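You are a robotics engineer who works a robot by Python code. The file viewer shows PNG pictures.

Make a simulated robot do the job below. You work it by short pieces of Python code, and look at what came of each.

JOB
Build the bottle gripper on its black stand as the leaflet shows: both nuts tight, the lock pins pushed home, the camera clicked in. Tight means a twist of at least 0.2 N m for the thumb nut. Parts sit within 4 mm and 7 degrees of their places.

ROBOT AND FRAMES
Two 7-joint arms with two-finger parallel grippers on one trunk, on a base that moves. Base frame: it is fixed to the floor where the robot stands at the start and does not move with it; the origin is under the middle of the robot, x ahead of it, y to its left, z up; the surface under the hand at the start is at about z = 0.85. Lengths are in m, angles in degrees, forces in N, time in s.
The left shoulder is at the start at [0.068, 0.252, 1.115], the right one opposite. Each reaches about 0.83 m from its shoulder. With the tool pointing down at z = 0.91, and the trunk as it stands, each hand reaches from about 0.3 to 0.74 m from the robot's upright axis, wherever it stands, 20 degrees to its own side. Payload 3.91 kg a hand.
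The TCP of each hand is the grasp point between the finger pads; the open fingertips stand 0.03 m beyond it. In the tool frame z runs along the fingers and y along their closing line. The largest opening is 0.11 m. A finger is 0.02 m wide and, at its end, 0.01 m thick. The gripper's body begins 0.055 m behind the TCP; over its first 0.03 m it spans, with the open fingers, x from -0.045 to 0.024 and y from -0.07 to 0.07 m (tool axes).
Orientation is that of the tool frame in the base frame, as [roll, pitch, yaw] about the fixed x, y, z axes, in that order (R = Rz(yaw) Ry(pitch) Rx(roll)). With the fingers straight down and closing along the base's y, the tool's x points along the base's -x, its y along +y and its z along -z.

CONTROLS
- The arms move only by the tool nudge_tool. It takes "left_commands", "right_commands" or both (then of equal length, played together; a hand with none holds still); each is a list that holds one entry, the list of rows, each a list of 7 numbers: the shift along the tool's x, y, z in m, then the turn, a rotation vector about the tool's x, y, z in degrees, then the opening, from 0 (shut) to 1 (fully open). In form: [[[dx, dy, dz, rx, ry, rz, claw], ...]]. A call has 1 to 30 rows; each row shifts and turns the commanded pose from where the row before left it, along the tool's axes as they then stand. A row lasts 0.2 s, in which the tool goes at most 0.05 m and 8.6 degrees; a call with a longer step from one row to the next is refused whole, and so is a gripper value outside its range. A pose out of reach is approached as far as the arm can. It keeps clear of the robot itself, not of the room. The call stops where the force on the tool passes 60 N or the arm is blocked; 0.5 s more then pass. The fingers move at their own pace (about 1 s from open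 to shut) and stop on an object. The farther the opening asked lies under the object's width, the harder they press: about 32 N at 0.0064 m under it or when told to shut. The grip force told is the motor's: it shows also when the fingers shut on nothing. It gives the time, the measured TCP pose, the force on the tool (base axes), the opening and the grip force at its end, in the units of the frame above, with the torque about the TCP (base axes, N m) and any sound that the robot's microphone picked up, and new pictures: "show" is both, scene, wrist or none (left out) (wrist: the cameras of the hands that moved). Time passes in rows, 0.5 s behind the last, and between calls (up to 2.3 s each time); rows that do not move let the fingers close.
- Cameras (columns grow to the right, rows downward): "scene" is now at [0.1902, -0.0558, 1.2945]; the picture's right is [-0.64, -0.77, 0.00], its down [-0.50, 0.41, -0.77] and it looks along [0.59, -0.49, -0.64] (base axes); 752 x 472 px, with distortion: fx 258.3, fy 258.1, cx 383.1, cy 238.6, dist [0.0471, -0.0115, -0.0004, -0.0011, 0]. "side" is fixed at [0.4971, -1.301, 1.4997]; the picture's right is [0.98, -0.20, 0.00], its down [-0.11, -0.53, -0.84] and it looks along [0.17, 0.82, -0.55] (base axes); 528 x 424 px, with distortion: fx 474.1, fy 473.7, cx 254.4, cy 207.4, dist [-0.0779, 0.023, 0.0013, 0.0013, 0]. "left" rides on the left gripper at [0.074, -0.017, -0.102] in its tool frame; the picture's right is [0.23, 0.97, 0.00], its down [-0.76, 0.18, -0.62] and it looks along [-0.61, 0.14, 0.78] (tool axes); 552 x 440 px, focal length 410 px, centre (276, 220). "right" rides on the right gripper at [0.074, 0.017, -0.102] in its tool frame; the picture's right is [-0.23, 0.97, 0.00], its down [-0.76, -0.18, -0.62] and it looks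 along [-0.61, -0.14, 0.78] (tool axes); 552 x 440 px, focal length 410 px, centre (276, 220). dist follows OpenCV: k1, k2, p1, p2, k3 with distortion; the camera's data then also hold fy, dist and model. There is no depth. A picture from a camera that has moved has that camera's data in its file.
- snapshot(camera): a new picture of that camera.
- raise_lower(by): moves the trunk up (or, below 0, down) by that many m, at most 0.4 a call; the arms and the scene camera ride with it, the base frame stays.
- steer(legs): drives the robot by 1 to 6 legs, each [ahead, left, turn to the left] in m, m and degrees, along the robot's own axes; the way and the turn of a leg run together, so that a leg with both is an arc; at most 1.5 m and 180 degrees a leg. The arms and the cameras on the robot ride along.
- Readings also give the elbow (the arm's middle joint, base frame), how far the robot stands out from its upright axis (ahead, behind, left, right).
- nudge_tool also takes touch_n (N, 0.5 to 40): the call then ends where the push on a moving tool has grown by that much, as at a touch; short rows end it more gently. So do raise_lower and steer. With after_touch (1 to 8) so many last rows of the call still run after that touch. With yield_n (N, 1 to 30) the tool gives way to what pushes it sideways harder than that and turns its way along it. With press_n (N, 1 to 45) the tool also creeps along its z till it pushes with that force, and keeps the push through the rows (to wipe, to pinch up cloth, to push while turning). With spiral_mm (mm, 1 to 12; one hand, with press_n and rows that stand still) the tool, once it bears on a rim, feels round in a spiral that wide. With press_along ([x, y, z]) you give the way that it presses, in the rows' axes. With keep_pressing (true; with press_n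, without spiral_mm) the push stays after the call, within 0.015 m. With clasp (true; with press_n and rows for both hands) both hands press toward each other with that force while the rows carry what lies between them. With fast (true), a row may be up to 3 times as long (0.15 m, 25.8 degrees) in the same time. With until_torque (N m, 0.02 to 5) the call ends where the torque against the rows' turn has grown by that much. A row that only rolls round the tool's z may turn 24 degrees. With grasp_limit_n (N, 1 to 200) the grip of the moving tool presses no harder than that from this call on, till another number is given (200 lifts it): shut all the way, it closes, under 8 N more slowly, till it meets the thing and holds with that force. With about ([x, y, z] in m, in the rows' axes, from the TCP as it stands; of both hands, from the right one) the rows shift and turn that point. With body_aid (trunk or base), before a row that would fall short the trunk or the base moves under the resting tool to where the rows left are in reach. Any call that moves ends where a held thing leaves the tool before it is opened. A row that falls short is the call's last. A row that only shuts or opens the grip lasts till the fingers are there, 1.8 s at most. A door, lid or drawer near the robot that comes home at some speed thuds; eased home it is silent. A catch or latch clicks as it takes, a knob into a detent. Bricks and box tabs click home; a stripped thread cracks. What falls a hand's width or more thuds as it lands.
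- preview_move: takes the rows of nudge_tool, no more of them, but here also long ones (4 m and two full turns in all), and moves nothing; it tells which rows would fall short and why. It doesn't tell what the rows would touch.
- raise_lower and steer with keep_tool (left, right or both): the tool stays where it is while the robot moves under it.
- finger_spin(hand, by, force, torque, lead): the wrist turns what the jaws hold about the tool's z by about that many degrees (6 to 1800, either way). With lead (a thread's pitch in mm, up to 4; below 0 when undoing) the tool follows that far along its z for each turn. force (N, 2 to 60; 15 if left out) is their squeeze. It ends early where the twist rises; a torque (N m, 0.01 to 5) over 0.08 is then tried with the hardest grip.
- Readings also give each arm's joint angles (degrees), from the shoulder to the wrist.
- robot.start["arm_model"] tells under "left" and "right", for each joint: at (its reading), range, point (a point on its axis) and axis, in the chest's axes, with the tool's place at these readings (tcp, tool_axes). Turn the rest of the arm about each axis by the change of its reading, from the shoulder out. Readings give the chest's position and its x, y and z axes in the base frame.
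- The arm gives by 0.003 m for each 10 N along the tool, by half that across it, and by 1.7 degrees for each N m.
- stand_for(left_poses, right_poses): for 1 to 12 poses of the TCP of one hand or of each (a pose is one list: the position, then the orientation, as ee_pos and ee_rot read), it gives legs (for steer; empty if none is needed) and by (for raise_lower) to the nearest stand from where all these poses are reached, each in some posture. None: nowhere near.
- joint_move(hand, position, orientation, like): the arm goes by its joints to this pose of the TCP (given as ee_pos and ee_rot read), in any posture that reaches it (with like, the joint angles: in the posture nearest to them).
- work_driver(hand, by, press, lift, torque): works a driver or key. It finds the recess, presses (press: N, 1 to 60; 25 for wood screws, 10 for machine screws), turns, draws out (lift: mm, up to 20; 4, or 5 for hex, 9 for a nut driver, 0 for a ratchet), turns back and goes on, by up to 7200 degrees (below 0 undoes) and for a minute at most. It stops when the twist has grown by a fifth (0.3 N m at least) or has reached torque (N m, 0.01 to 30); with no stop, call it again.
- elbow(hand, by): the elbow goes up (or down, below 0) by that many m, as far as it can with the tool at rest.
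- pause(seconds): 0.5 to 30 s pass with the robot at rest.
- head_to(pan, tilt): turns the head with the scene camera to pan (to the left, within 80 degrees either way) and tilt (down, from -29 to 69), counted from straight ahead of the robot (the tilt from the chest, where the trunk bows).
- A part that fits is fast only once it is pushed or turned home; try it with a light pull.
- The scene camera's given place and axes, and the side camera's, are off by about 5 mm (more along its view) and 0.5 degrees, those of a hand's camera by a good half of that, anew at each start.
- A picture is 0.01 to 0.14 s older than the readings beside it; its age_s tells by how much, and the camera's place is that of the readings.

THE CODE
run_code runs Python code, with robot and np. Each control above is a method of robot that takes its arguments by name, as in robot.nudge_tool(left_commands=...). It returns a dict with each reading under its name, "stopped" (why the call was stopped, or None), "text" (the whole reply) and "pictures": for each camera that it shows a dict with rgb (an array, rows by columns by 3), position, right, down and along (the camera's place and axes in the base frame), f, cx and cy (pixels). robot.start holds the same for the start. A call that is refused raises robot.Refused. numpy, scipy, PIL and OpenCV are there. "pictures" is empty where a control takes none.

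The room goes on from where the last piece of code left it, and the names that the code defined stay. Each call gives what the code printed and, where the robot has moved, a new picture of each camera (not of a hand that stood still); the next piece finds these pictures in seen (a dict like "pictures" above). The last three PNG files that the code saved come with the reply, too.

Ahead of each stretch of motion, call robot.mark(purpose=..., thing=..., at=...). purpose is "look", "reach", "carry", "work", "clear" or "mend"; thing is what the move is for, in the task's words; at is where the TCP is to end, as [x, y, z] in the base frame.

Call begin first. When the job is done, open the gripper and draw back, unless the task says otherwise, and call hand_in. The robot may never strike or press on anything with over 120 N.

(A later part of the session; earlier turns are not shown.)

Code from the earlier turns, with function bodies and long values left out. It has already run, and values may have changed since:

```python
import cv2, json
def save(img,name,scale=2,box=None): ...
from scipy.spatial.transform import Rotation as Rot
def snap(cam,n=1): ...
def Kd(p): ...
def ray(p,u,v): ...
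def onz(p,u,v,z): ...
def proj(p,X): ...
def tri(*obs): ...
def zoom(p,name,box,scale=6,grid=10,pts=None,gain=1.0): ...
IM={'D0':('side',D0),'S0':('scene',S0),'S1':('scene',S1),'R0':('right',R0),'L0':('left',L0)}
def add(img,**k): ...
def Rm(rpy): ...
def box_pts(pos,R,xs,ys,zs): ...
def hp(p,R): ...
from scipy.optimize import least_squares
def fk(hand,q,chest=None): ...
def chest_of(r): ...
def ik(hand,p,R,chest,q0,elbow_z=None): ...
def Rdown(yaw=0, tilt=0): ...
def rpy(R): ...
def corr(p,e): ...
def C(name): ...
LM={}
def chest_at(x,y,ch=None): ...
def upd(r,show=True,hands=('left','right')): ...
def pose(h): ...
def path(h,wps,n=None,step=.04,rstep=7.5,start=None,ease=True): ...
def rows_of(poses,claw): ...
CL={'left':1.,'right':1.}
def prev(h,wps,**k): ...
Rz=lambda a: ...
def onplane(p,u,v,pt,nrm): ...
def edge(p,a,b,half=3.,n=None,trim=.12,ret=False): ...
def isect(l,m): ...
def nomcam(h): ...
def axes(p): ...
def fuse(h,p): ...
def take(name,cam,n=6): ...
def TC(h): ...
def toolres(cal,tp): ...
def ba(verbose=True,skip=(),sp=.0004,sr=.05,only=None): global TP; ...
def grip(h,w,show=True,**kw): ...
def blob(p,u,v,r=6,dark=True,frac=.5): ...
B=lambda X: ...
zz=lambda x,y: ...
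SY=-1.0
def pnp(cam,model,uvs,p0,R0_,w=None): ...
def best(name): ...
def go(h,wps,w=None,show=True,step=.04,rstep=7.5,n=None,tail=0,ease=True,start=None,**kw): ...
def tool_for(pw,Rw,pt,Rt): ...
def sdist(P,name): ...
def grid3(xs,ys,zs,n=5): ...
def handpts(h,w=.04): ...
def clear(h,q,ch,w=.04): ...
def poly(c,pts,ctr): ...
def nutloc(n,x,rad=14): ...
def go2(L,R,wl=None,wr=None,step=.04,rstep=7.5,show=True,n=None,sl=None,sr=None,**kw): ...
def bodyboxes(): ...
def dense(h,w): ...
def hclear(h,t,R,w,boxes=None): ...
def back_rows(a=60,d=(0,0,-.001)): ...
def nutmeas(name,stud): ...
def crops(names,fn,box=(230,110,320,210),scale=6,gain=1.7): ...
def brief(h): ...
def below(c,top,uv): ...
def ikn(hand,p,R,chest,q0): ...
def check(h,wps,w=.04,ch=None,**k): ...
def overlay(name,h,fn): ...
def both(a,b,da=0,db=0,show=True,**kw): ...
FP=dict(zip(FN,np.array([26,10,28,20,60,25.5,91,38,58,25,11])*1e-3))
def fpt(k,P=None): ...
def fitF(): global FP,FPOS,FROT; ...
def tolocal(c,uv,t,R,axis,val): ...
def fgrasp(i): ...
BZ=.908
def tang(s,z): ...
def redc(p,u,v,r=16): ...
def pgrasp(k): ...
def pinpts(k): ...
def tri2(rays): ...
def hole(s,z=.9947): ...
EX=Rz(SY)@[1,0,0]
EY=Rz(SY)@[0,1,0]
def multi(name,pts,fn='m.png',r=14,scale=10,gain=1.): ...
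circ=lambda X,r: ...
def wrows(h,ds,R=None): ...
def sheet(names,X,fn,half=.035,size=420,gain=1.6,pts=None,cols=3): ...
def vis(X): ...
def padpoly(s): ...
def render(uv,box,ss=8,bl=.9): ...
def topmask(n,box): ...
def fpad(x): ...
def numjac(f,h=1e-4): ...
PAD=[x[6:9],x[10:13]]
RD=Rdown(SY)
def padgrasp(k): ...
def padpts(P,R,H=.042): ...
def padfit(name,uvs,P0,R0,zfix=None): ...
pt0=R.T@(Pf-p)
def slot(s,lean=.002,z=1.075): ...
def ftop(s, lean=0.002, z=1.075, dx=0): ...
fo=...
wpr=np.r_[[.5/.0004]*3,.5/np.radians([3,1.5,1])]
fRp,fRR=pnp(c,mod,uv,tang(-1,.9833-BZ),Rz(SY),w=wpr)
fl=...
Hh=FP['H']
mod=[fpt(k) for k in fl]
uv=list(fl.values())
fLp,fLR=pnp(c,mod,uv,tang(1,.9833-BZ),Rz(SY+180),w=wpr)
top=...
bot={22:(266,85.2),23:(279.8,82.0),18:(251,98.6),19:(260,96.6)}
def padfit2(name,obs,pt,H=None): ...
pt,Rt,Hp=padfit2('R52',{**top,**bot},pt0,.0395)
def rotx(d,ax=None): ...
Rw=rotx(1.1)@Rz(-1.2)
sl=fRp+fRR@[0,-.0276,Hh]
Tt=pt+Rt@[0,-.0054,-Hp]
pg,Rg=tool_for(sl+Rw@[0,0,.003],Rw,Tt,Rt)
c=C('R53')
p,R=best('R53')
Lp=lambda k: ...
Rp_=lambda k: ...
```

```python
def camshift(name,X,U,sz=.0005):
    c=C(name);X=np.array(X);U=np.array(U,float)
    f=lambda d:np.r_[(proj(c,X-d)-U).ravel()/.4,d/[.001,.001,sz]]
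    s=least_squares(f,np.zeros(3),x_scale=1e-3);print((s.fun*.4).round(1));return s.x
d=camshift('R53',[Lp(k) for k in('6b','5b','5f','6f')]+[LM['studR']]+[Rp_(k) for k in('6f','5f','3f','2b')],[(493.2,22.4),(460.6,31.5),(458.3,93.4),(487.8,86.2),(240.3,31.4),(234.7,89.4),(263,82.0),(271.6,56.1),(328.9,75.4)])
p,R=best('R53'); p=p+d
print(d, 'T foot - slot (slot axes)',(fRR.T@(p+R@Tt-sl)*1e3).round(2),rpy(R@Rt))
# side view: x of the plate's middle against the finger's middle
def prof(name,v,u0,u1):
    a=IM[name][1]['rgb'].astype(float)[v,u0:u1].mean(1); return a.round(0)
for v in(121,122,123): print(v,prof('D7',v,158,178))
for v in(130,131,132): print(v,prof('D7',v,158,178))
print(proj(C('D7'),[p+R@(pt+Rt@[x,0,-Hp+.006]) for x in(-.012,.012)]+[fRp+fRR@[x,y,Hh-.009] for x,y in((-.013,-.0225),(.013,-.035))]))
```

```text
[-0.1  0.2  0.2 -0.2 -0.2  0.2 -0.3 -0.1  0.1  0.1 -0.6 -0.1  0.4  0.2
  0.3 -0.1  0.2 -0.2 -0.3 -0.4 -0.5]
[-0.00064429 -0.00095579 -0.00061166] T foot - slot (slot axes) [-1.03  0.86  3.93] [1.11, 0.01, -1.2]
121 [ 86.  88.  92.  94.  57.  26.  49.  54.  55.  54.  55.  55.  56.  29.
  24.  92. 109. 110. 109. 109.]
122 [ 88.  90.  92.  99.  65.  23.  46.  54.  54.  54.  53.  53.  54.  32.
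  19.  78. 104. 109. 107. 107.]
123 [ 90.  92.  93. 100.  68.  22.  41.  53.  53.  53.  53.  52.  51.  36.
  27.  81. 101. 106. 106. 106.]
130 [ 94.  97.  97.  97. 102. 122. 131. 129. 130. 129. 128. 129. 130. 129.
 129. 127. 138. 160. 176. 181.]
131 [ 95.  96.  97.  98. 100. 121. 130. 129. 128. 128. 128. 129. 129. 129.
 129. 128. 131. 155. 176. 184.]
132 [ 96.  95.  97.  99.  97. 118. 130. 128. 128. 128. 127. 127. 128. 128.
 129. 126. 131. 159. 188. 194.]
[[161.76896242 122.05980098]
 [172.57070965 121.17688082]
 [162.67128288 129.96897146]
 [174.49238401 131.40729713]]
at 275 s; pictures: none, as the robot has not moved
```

```python
def track(a,b,pts,r=7,s=8):
    # where the patches round pts (pixels in picture a) lie in picture b
    A=IM[a][1]['rgb'].astype(np.uint8);B=IM[b][1]['rgb'].astype(np.uint8)
    A=cv2.cvtColor(A,cv2.COLOR_RGB2GRAY).astype(np.float32);B=cv2.cvtColor(B,cv2.COLOR_RGB2GRAY).astype(np.float32);out=[]
    for u,v,u2,v2 in pts:
        T=cv2.getRectSubPix(A,(2*r+1,2*r+1),(float(u),float(v)));S=cv2.getRectSubPix(B,(2*(r+s)+1,)*2,(float(u2),float(v2)))
        m=cv2.matchTemplate(S,T,cv2.TM_CCOEFF_NORMED);j,i=np.unravel_index(m.argmax(),m.shape)
        Tn=(T-T.mean())/T.std()
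        def f(x):
            P=cv2.getRectSubPix(B,(2*r+1,2*r+1),(float(x[0]),float(x[1])));return ((P-P.mean())/P.std()-Tn).ravel().astype(float)
        out.append(least_squares(f,[u2+i-s,v2+j-s],jac=numjac(f,.2)).x)
    return np.array(out)
REF=[Lp(k) for k in('6b','5b','5f','6f')]+[LM['studR']]+[Rp_(k) for k in('3f','2b','8f')]
def refit(name,ref='R53',dref=None,X=None):
    X=np.array(REF if X is None else X);ua=proj(C(ref),X-dref);ub=proj(C(name),X)
    ok=(ua[:,1]>8)&(ub[:,1]>8)&(ub[:,0]<540)
    U=track(ref,name,np.hstack([ua,ub])[ok]);return camshift(name,X[ok],U)
d53=d.copy()
dv=fRR@[.00103,-.00086,-.0024]
r=upd(robot.nudge_tool(right_commands=[wrows('right',[dv*.6,dv*.4,[0,0,0]],R)]),False,('right',)); brief('right')
take('R54','right'); d=refit('R54','R53',d53); p,R=best('R54'); p=p+d
print(d,'T foot - slot',(fRR.T@(p+R@Tt-sl)*1e3).round(2),rpy(R@Rt))
crops(['R53','R54'],'b.png',(228,50,298,130),8,1.6)
```

```text
275.6 [0.5057, -0.3022, 1.1391] [176.6, 0.2, 178.7] F [0.1, 0.6, 0.1] M [-0.01, -0.01, 0.04] 0.0123 31.9 None []
[-0.1  0.2 -0.1  0.2  0.   0.  -0.1  0.1 -0.1 -0.3  0.2 -0.1  0.  -0.
  0.2 -0.3  0.3 -0.  -0.3]
[ 0.00065113 -0.00011508 -0.0004155 ] T foot - slot [0.01 1.   2.01] [1.06, -0.05, -1.22]
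at 276 s; pictures: scene, side, b.png
```

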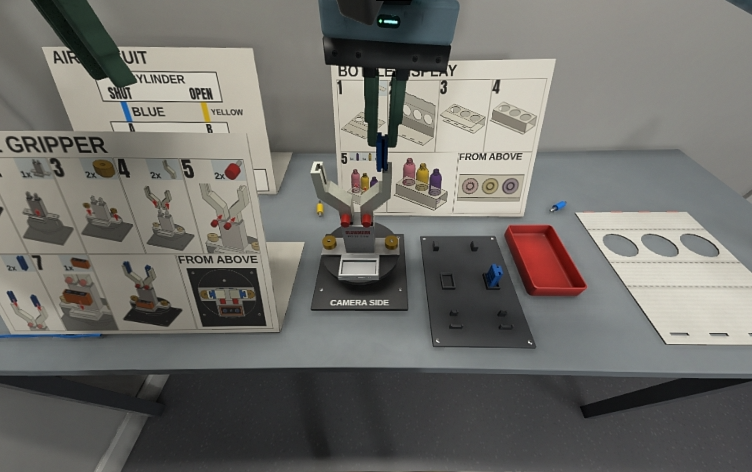

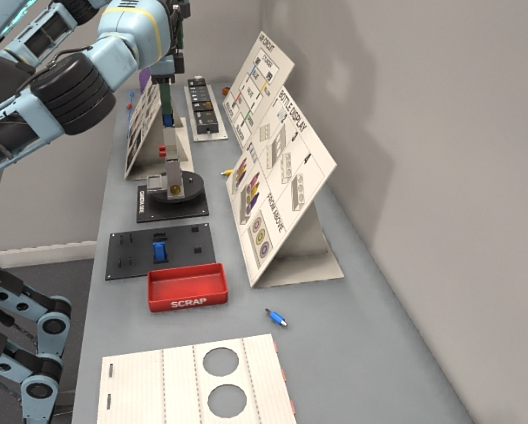

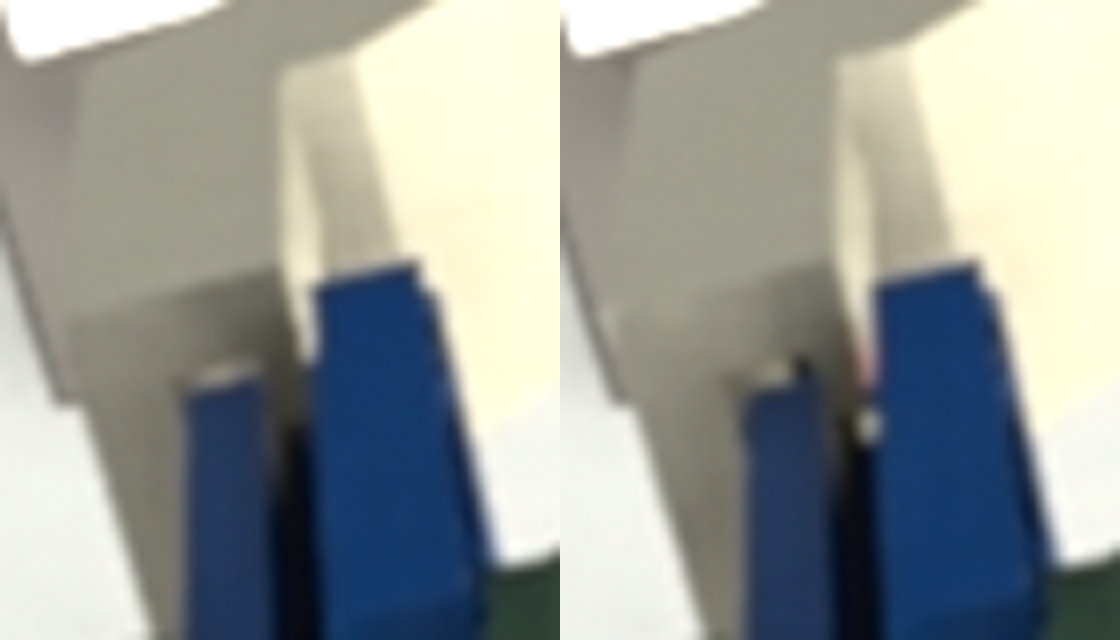

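```python
d54=d.copy()
dv=fRR@[0,-.001,-.0008]
r=upd(robot.nudge_tool(right_commands=[wrows('right',[dv,[0,0,0]],R)]),False,('right',)); brief('right')
take('R55','right'); d=refit('R55','R53',d53); p,R=best('R55'); p=p+d
e=fRR.T@(p+R@Tt-sl);print(d,'T foot - slot',(e*1e3).round(2),rpy(R@Rt))
crops(['R54','R55'],'b.png',(228,50,298,130),8,1.6)
```

```text
276.2 [0.5076, -0.3031, 1.139] [176.6, 0.2, 178.7] F [0.0, -0.5, 0.1] M [-0.03, 0.0, 0.01] 0.0123 32.8 None []
[-0.1  0.2 -0.4  0.4 -0.3  0.7 -0.3  0.6  5.6 -3.8 -1.3  0.2 -0.9  0.3
 -0.4 -0.7  0.1  0.1 -1.9]
[ 0.00031791  0.00024406 -0.00242192] T foot - slot [ 1.05  0.25 -0.32] [1.09, -0.04, -1.21]
at 276 s; pictures: scene, side, b.png
```

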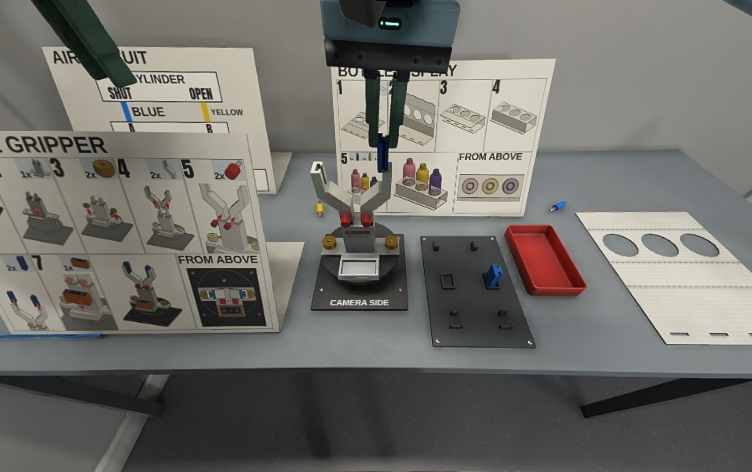

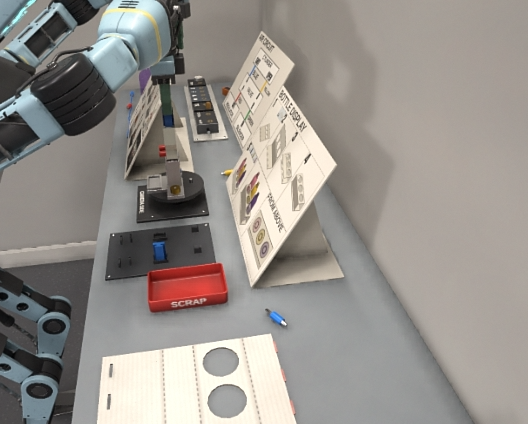

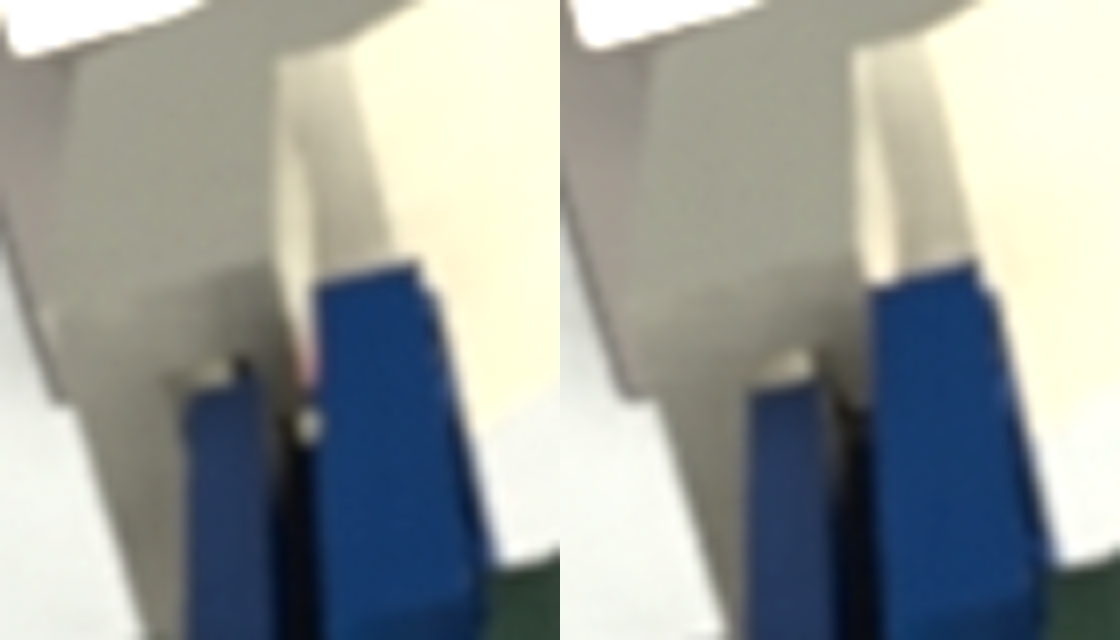

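```python
REF2=[X for i,X in enumerate(REF) if i!=4]
d=refit('R55','R53',d53,REF2); p,R=best('R55'); p=p+d
e=fRR.T@(p+R@Tt-sl);print(d,'T foot - slot',(e*1e3).round(2),rpy(R@Rt))
take('D8','side')
for v in(121,122,123): print(v,prof('D8',v,158,178))
print(proj(C('D8'),[p+R@(pt+Rt@[x,0,-Hp+.008]) for x in(-.012,.012)]))
crops(['D7','D8'],'d.png',(155,105,180,135),20,1.3)
```

```text
[-0.1  0.1 -0.2  0.2 -0.1  0.1 -0.2  0.1  0.1 -0.1 -0.  -0.1  0.8 -0.8
 -0.  -0.2 -0.9]
[-0.0001017  -0.00039279 -0.00113544] T foot - slot [ 0.64 -0.37  0.98] [1.09, -0.04, -1.21]
121 [ 88.  89.  90.  93.  90.  49.  32.  51.  55.  53.  53.  53.  55.  54.
  18.  33. 100. 111. 109. 108.]
122 [ 89.  91.  90.  94.  94.  51.  30.  50.  53.  52.  52.  52.  53.  53.
  30.  34. 101. 110. 107. 107.]
123 [ 89.  92.  90.  95. 100.  57.  26.  47.  50.  49.  49.  49.  50.  50.
  32.  32.  95. 108. 105. 105.]
[[162.57358377 122.61926146]
 [173.37558867 121.72716181]]
at 276 s; pictures: d.png
```

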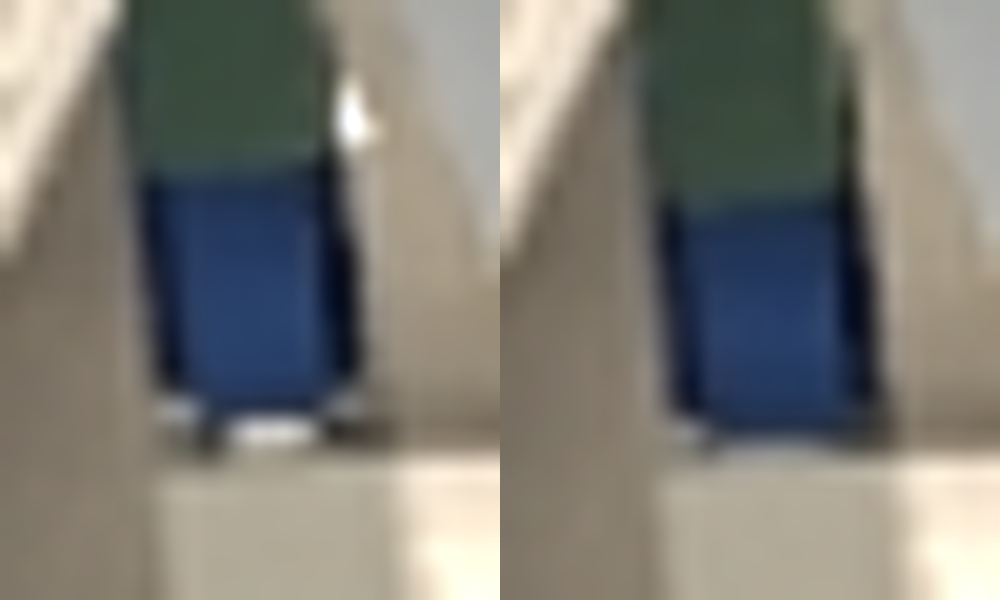

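```python
ax=rotx(1.1)@[0,0,-1]
ds=[fRR@[-.0005,.0003,-.0005]]+[ax*.001]*4+[ax*.003]*9+[ax*.0015]*3
r=upd(robot.nudge_tool(right_commands=[wrows('right',ds,R)],touch_n=3),True,('right',))
take('R56','right'); p,R=best('R56'); print((fRR.T@(p+R@Tt-sl)*1e3).round(2))
d=refit('R56','R53',d53,REF2); p=p+d
e=fRR.T@(p+R@Tt-sl);print(d,'T foot - slot',(e*1e3).round(2),rpy(R@Rt))
crops(['R55','R56'],'b.png',(228,50,308,190),6,1.6)
```

```text
time: 279.8
right_ee_pos: [0.5059, -0.3027, 1.1086]
right_ee_rot: [176.6, 0.2, 178.7]
right_ft_force: [-0.3, -0.8, 0.0]
right_moment: [-0.02, 0.02, 0.0]
right_grip_width: 0.0123
right_finger_force: 32.4
right_joint angles: [141.4, 11.0, -89.9, 79.8, 112.4, -94.9, 71.3]
right_elbow: [0.3743, -0.5908, 1.2383]
right joints allow a turn about the tool's z of: [120.0, -240.0]
trunk travel left (down, up): [-0.379, 0.135]
robot x, y, heading: [0.0013, -0.2995, -0.5]
chest position: [0.0533, -0.3004, 1.1251]
stopped in row 15 (right hand): the force on the tool changed by as much as was asked; the commanded pose now lies on the row's line, as far along as the tool got
[ -0.74  -0.77 -28.81]
[ 0.3 -0.1  0.1 -0.8 -0.4 -0.6 -3.6  3.7  1.6 -0.4  2.6 -1.9  0.  -0.3
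  0.6]
[ 4.49128528e-05 -6.48512251e-04  7.11960435e-04] T foot - slot [ -0.69  -1.4  -28.08] [1.07, -0.01, -1.22]
at 280 s; pictures: scene, right, side, b.png
```

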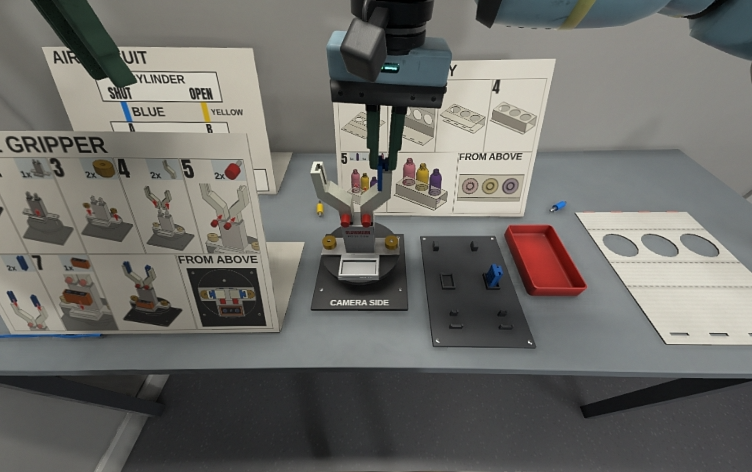

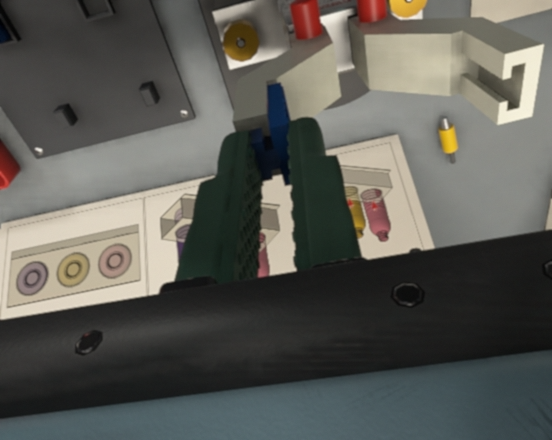

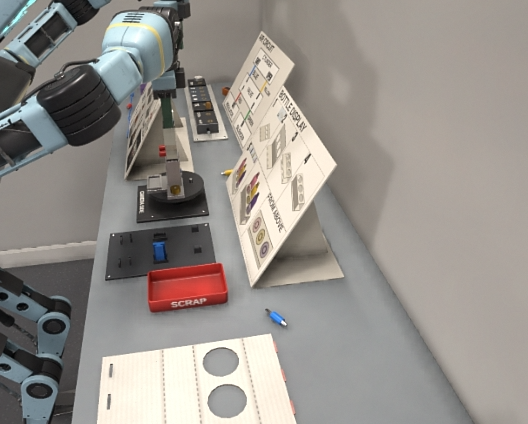

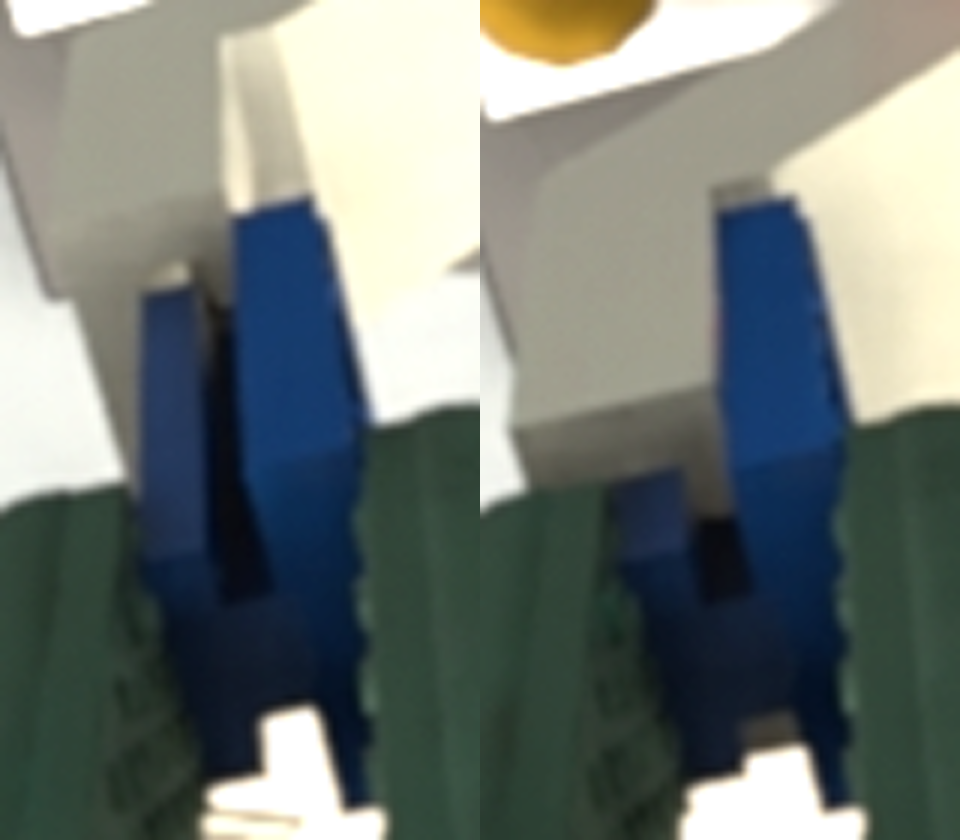

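```python
robot.mark(purpose='work',thing='blue pad',at=(p+ax*.002).round(4).tolist())
r=upd(robot.nudge_tool(right_commands=[wrows('right',[ax*.001]*9,R)],touch_n=9),True,('right',))
take('R57','right'); p,R=best('R57'); print((fRR.T@(p+R@Tt-sl)*1e3).round(2))
take('S14','scene'); take('D9','side')
crops(['R56','R57'],'b.png',(228,60,308,160),7,1.6)
zoom(IM['S14'][1],'a.png',(360,145,410,205),14,grid=5)
zoom(IM['D9'][1],'d.png',(150,105,190,150),16,grid=5)
```

```text
time: 281.7
right_ee_pos: [0.5057, -0.3028, 1.1086]
right_ee_rot: [176.6, 0.2, 178.7]
right_ft_force: [-0.4, -0.3, 0.8]
right_moment: [0.01, 0.02, 0.0]
right_grip_width: 0.0123
right_finger_force: 32.4
right_joint angles: [141.2, 11.0, -89.7, 79.9, 112.2, -95.0, 71.3]
right_elbow: [0.3743, -0.5908, 1.2383]
right joints allow a turn about the tool's z of: [120.0, -240.0]
trunk travel left (down, up): [-0.379, 0.135]
robot x, y, heading: [0.0014, -0.2995, -0.5]
chest position: [0.0531, -0.3004, 1.125]
stopped in row 6 (right hand): the force on the tool changed by as much as was asked; the commanded pose now lies on the row's line, as far along as the tool got
[ -0.92  -0.88 -28.83]
at 282 s; pictures: scene, side, b.png, a.png, d.png
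```

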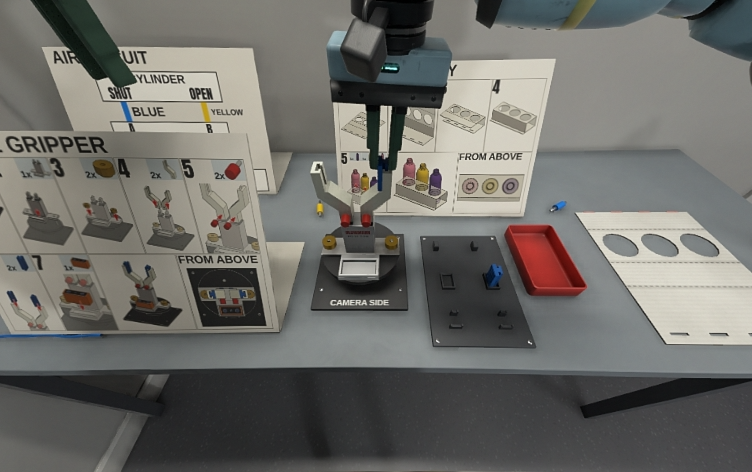

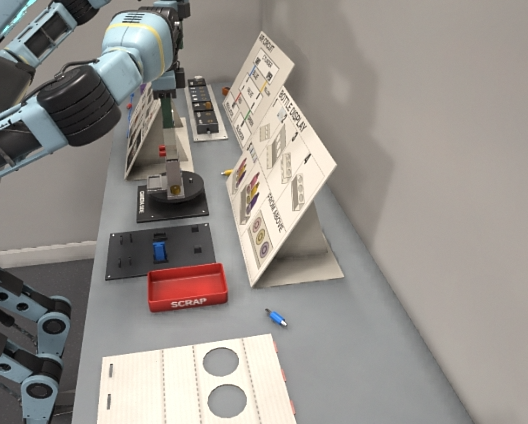

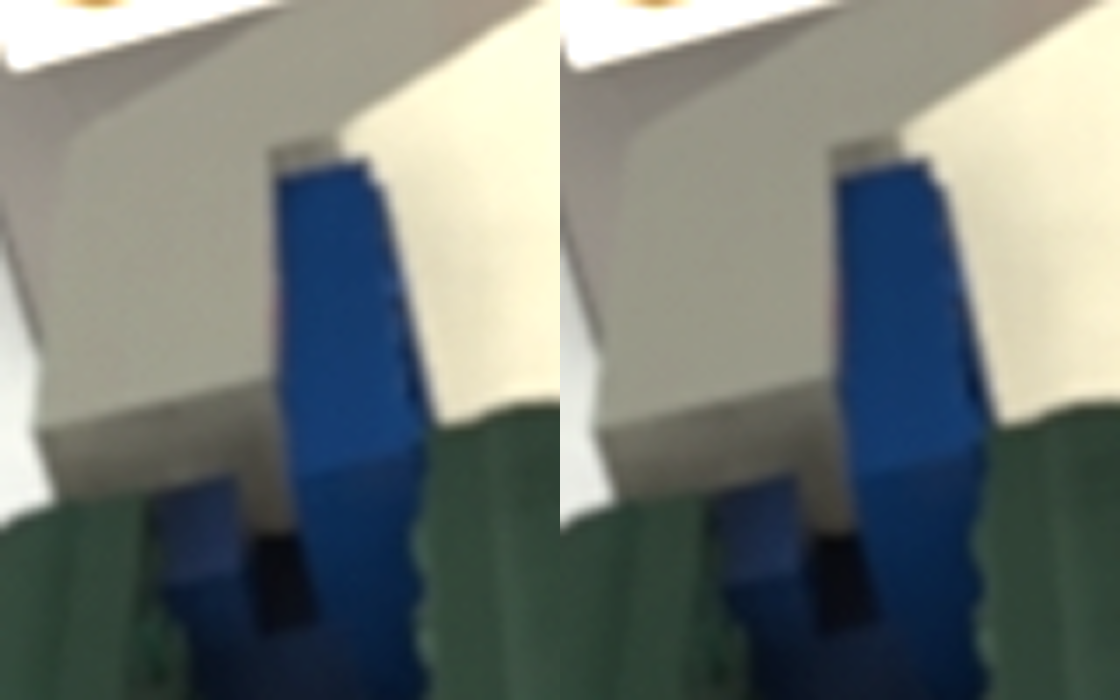

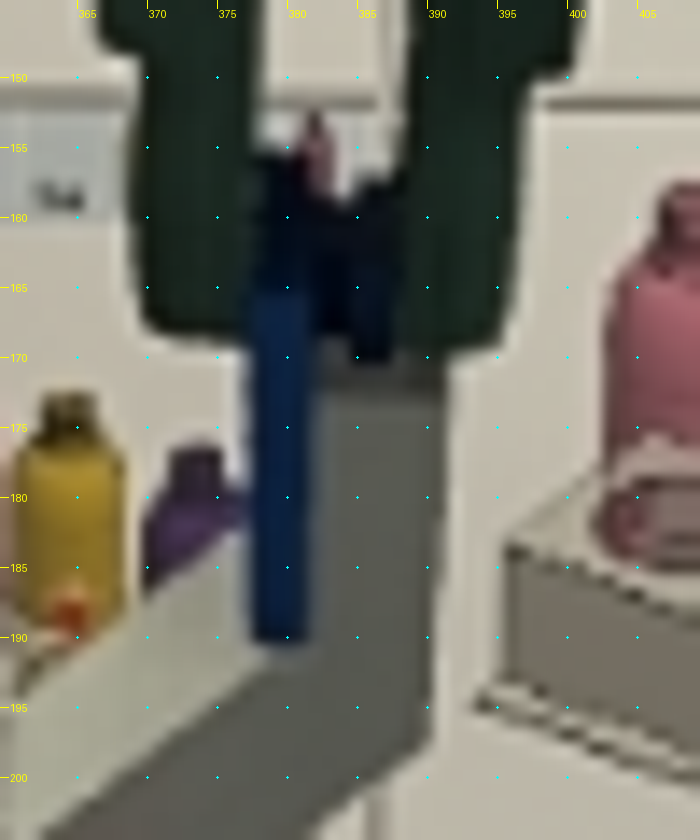

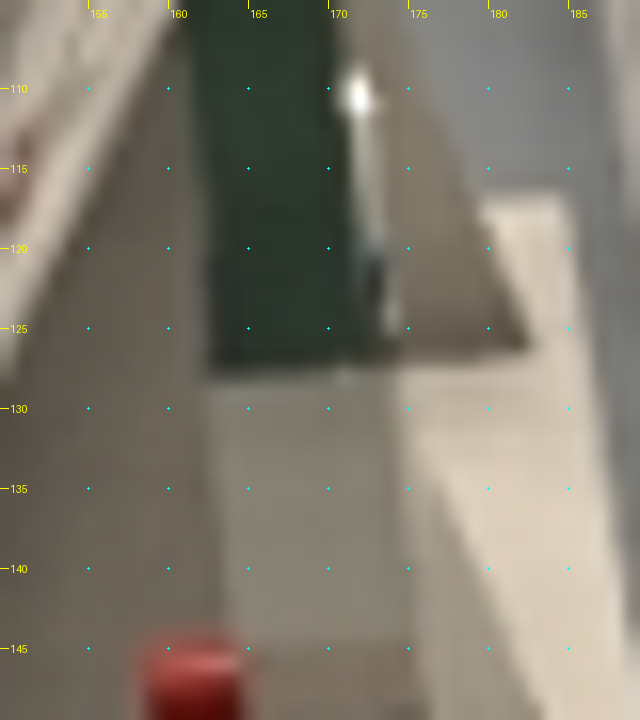

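```python
robot.mark(purpose='clear',thing='blue pad',at=(p+[0,0,.02]).round(4).tolist())
grip('right',.026,False); brief('right')
take('R58','right'); take('S15','scene')
crops(['R57','R58'],'b.png',(228,60,308,195),6,1.6)
crops(['S14','S15'],'a.png',(360,145,410,205),10,1.2)
```

```text
282.3 [0.5077, -0.3031, 1.1066] [176.6, 0.2, 178.7] F [-0.8, -0.5, -0.5] M [-0.01, -0.02, 0.03] 0.0265 0.1 None []
at 282 s; pictures: scene, right, side, b.png, a.png
```

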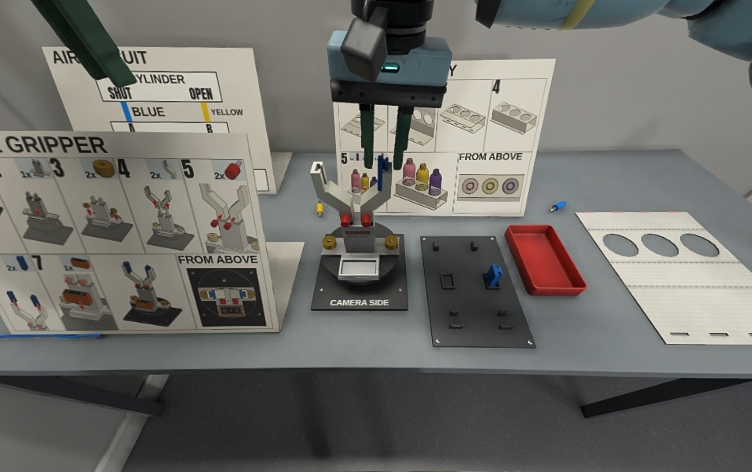

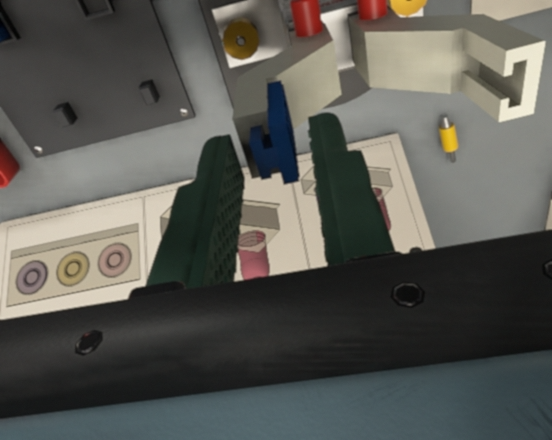

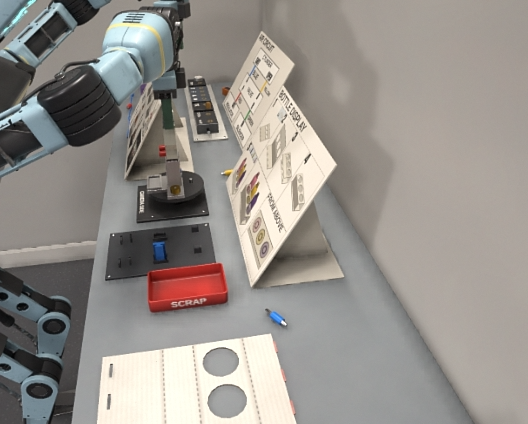

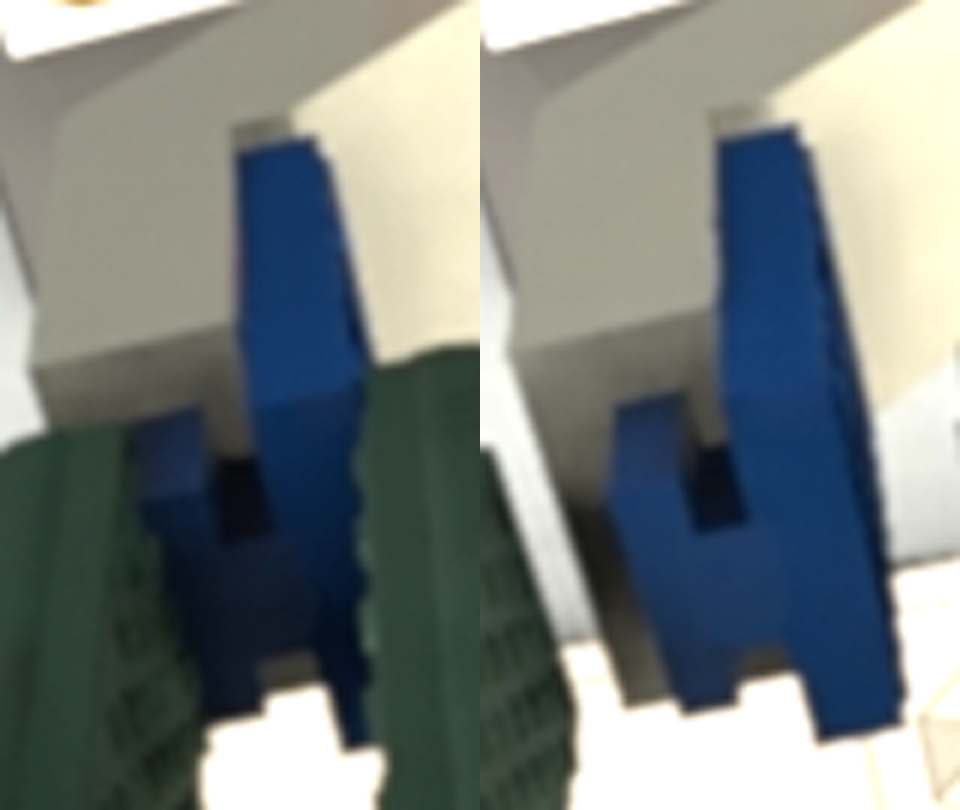

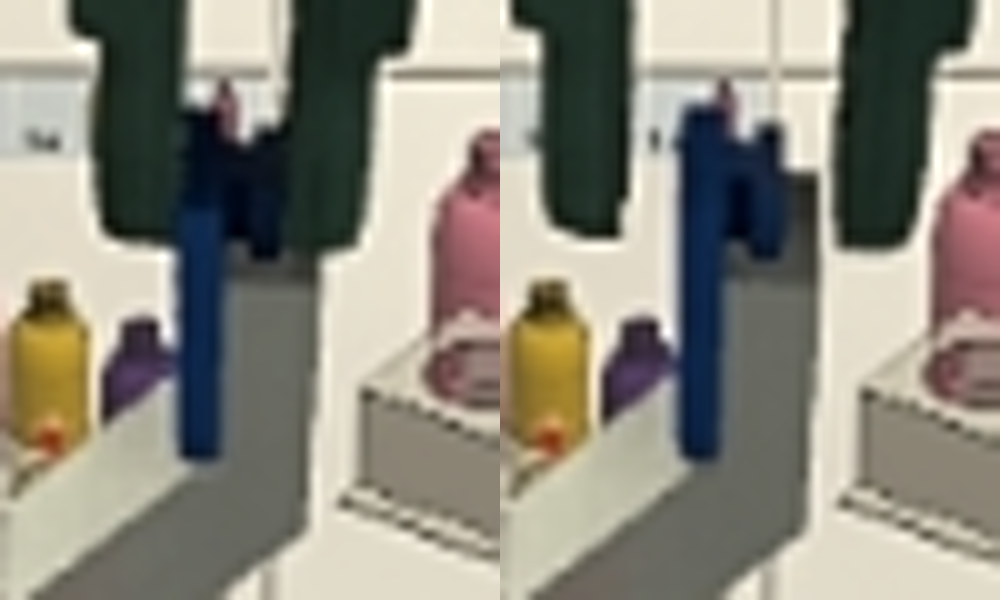

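```python
p,R=best('R58'); g=padgrasp(1)
robot.mark(purpose='reach',thing='blue pad',at=g.round(4).tolist())
w1=[(p+[0,-.001,.018],R),(p+[-.004,-.025,.028],R),(np.array([.48,-.42,1.09]),RD),(g+[0.002,0.004,.05],RD),(g+[0,0,.012],RD)]
prev('right',w1)
r=go('right',w1,w=.030,start='R58',step=.04,tail=1)
take('R59','right'); take('S16','scene'); take('D10','side'); c=C('R59'); print(best('R59')[0]-g)
zoom(IM['R59'][1],'c.png',(205,55,345,195),7,pts=proj(c,padpts(np.r_[PAD[1][:2],.8975],Rz(SY))[:12]),gain=2)
zoom(IM['D10'][1],'d.png',(135,100,205,185),10,pts=None,gain=1.2)
```

```text
10 every row is in reach
time: 284.9
right_ee_pos: [0.4556, -0.4972, 0.9323]
right_ee_rot: [-179.8, 0.3, 178.9]
right_ft_force: [0.0, -0.3, -0.4]
right_moment: [-0.01, 0.03, 0.0]
right_grip_width: 0.0307
right_finger_force: 0.1
right_joint angles: [128.4, 45.9, -100.0, 116.2, 94.5, -84.3, 70.2]
right_elbow: [0.3181, -0.7747, 1.1499]
right joints allow a turn about the tool's z of: [100.0, -240.0]
trunk travel left (down, up): [-0.379, 0.135]
robot x, y, heading: [0.0014, -0.2995, -0.5]
chest position: [0.0535, -0.3002, 1.1241]
[-0.00220642  0.00038801  0.01296423]
at 285 s; pictures: scene, right, side, c.png, d.png
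```

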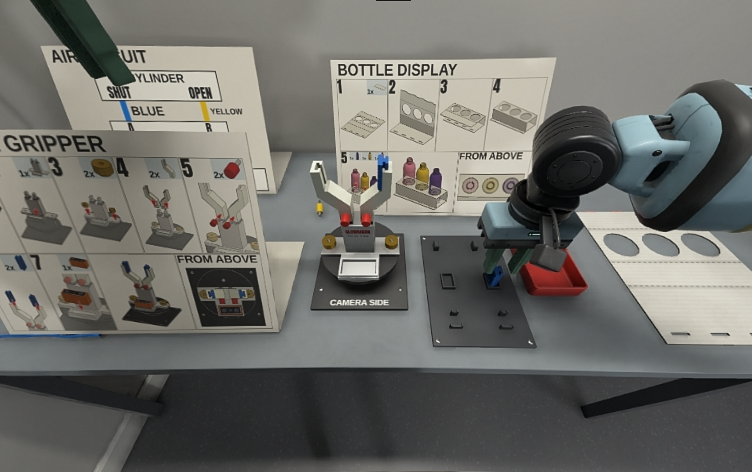

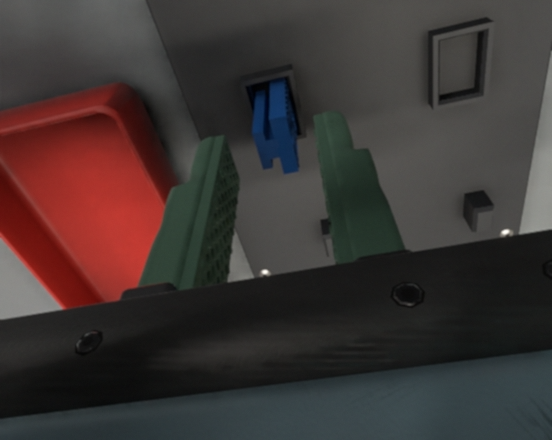

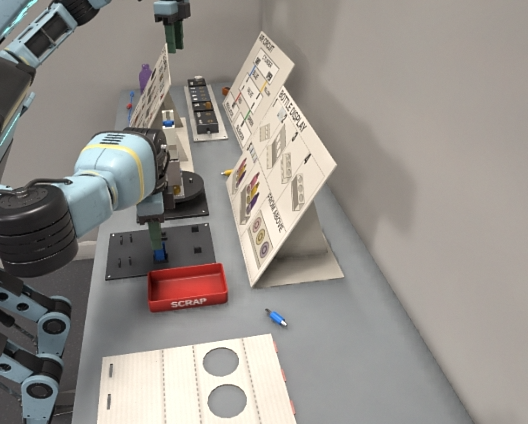

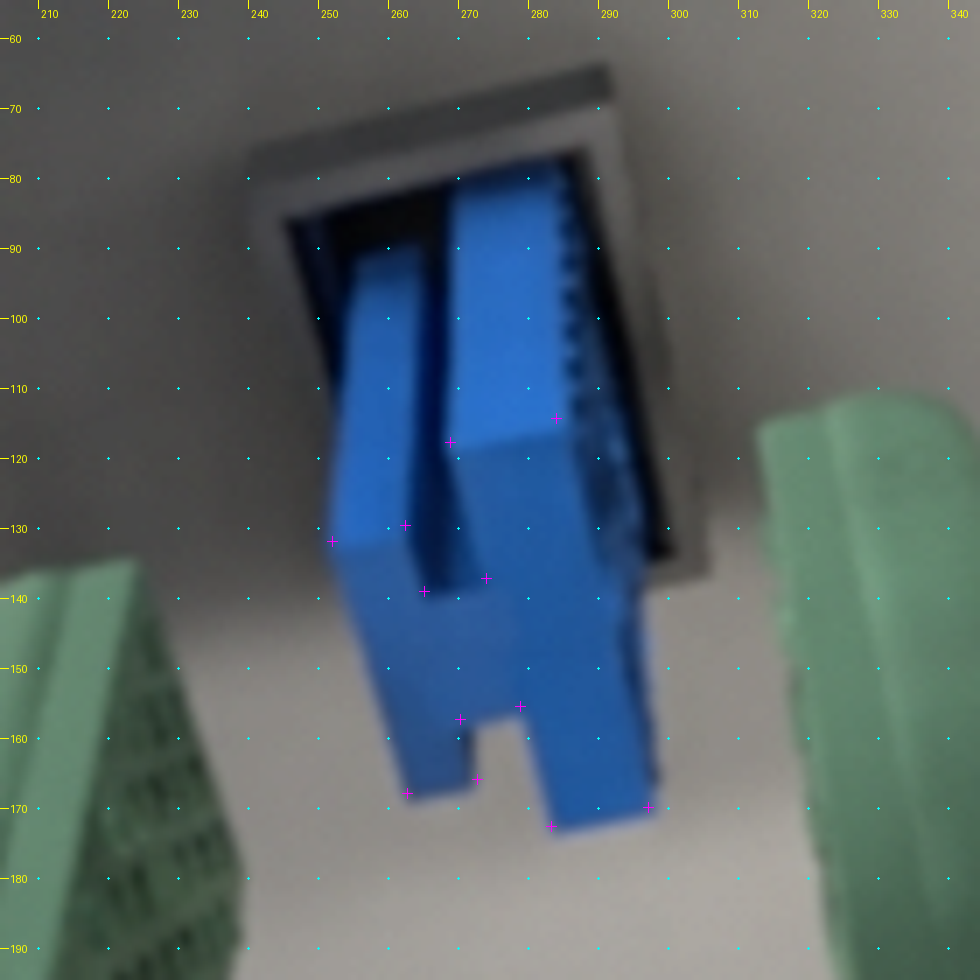

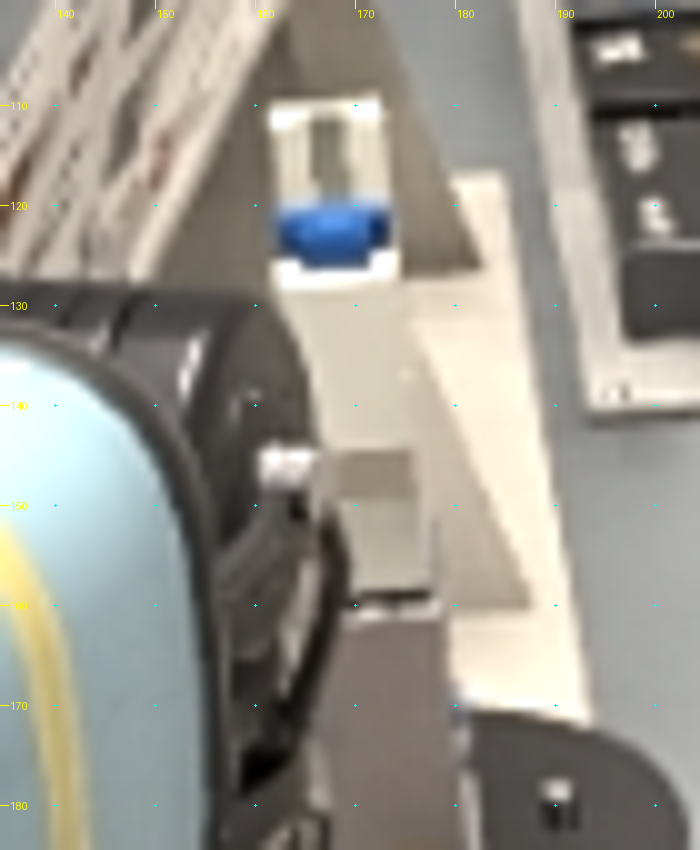

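```python
Pf=padfit('R59',{0:(298,171.5),1:(283.5,174.3),5:(262.5,169.6),4:(272.4,167.5),6:(251.3,133.3),8:(265.3,140.3),10:(268.5,119),2:(279.3,156.8)},np.r_[PAD[1][:2],.8975],Rz(SY)); print(Pf)
g=Pf+[0,0,.0225]-EY*.0007; p,R=best('R59'); print(p-g)
rows=rows_of(path('right',[(g,RD)],n=3,start=(p,R)),CL['right'])+[[0,0,0,0,0,0,CL['right']],[0,0,0,0,0,0,0]]
CL['right']=0
r=upd(robot.nudge_tool(right_commands=[rows]),True,('right',))
take('R60','right'); c=C('R60'); p,R=best('R60'); print(p-g)
crops(['R51','R60'],'c.png',(235,70,305,195),7,2)
RwL=rotx(-1.1)@Rz(179); slL=fLp+fLR@[0,-.0276,Hh]
pg,Rg=tool_for(slL+RwL@[0,0,.006],RwL,Tt,Rt); print(pg,rpy(Rg))
w1=[(p+[0,0,.018],RD),(p+[.002,.003,.06],Rdown(10)),(np.array([.475,-.44,1.11]),Rdown(70)),(np.array([.495,-.35,1.168]),Rdown(120)),(pg+[-.003,-.04,.022],Rdown(165)),(pg+[0,-.002,.008],Rg),(pg,Rg)]
prev('right',w1,rstep=8.2); check('right',w1,.013,rstep=8.2)
for q_,R_ in path('right',w1,start=(p,R),rstep=8.2): print(q_.round(3),rpy(R_)[2])
```

```text
[-0.9 -0.3 -0.2 -0.3  0.3 -0.3  0.3 -0.2  0.7  0.1 -0.1  0.3  0.3  0.3
 -0.5  0.1  0.1]
[ 0.45842422 -0.49753877  0.89752315]
[-0.00281097  0.00064513  0.01294108]
time: 286.3
right_ee_pos: [0.4588, -0.4983, 0.9194]
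right_ee_rot: [179.6, -0.3, 178.9]
right_ft_force: [-0.5, -0.3, 0.0]
right_mean force: [0.12, 0.0, -0.18]
right_moment: [-0.04, -0.01, -0.02]
right_grip_width: 0.0122
right_finger_force: 31.9
right_joint angles: [126.7, 45.6, -100.5, 115.2, 93.4, -83.2, 69.4]
right_elbow: [0.32, -0.7709, 1.1453]
right joints allow a turn about the tool's z of: [100.0, -240.0]
trunk travel left (down, up): [-0.379, 0.135]
robot x, y, heading: [0.0013, -0.2995, -0.5]
chest position: [0.0535, -0.3003, 1.1242]
[ 0.00103329  0.00011406 -0.00022731]
[ 0.5090111 -0.2160529  1.1433508] [176.57, 0.05, -1.04]
25 right hand would fall short: row 24 (row 24: the arm would meet the robot's body; short by 0.006 m and 2.0 degrees; the last pose is in reach with the trunk moved by 0.05 m; with body_aid the robot looks for a place from which the rows are in reach)
[ 144.   -11.   -87.5   51.7  110.  -106.3 -114.1] 0 [ 0.359 -0.462  1.253] {'upper': (0.342, 'grip', (0.509, -0.216, 1.143)), 'elbow': (0.32, 'grip', (0.509, -0.216, 1.143)), 'fore': (0.182, 'grip', (0.509, -0.216, 1.143)), 'bulge': (0.175, 'grip', (0.509, -0.216, 1.143)), 'wrist': (0.129, 'grip', (0.509, -0.216, 1.143)), 'hand': (0.062, 'grip', (0.509, -0.216, 1.143))}
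[ 0.459 -0.498  0.92 ] 178.89
[ 0.459 -0.498  0.939] 179.26
[ 0.461 -0.496  0.971] -172.86
[ 0.462 -0.493  0.994] -164.98
[ 0.464 -0.488  1.016] -157.09
[ 0.466 -0.482  1.035] -149.21
[ 0.467 -0.475  1.053] -141.32
[ 0.469 -0.467  1.069] -133.44
[ 0.471 -0.459  1.084] -125.56
[ 0.473 -0.449  1.098] -117.67
[ 0.475 -0.44   1.11 ] -109.79
[ 0.478 -0.429  1.123] -101.9
[ 0.481 -0.416  1.135] -94.02
[ 0.484 -0.402  1.147] -86.14
[ 0.488 -0.386  1.157] -78.25
[ 0.491 -0.371  1.164] -70.37
[ 0.494 -0.355  1.168] -62.48
[ 0.497 -0.34   1.168] -54.6
[ 0.499 -0.324  1.168] -46.71
[ 0.501 -0.308  1.167] -38.83
[ 0.502 -0.292  1.167] -30.95
[ 0.504 -0.275  1.166] -23.06
[ 0.506 -0.256  1.165] -15.18
[ 0.508 -0.234  1.161] -7.51
[ 0.509 -0.22   1.153] -2.15
[ 0.509 -0.216  1.143] -1.04
at 286 s; pictures: scene, right, side, c.png
```

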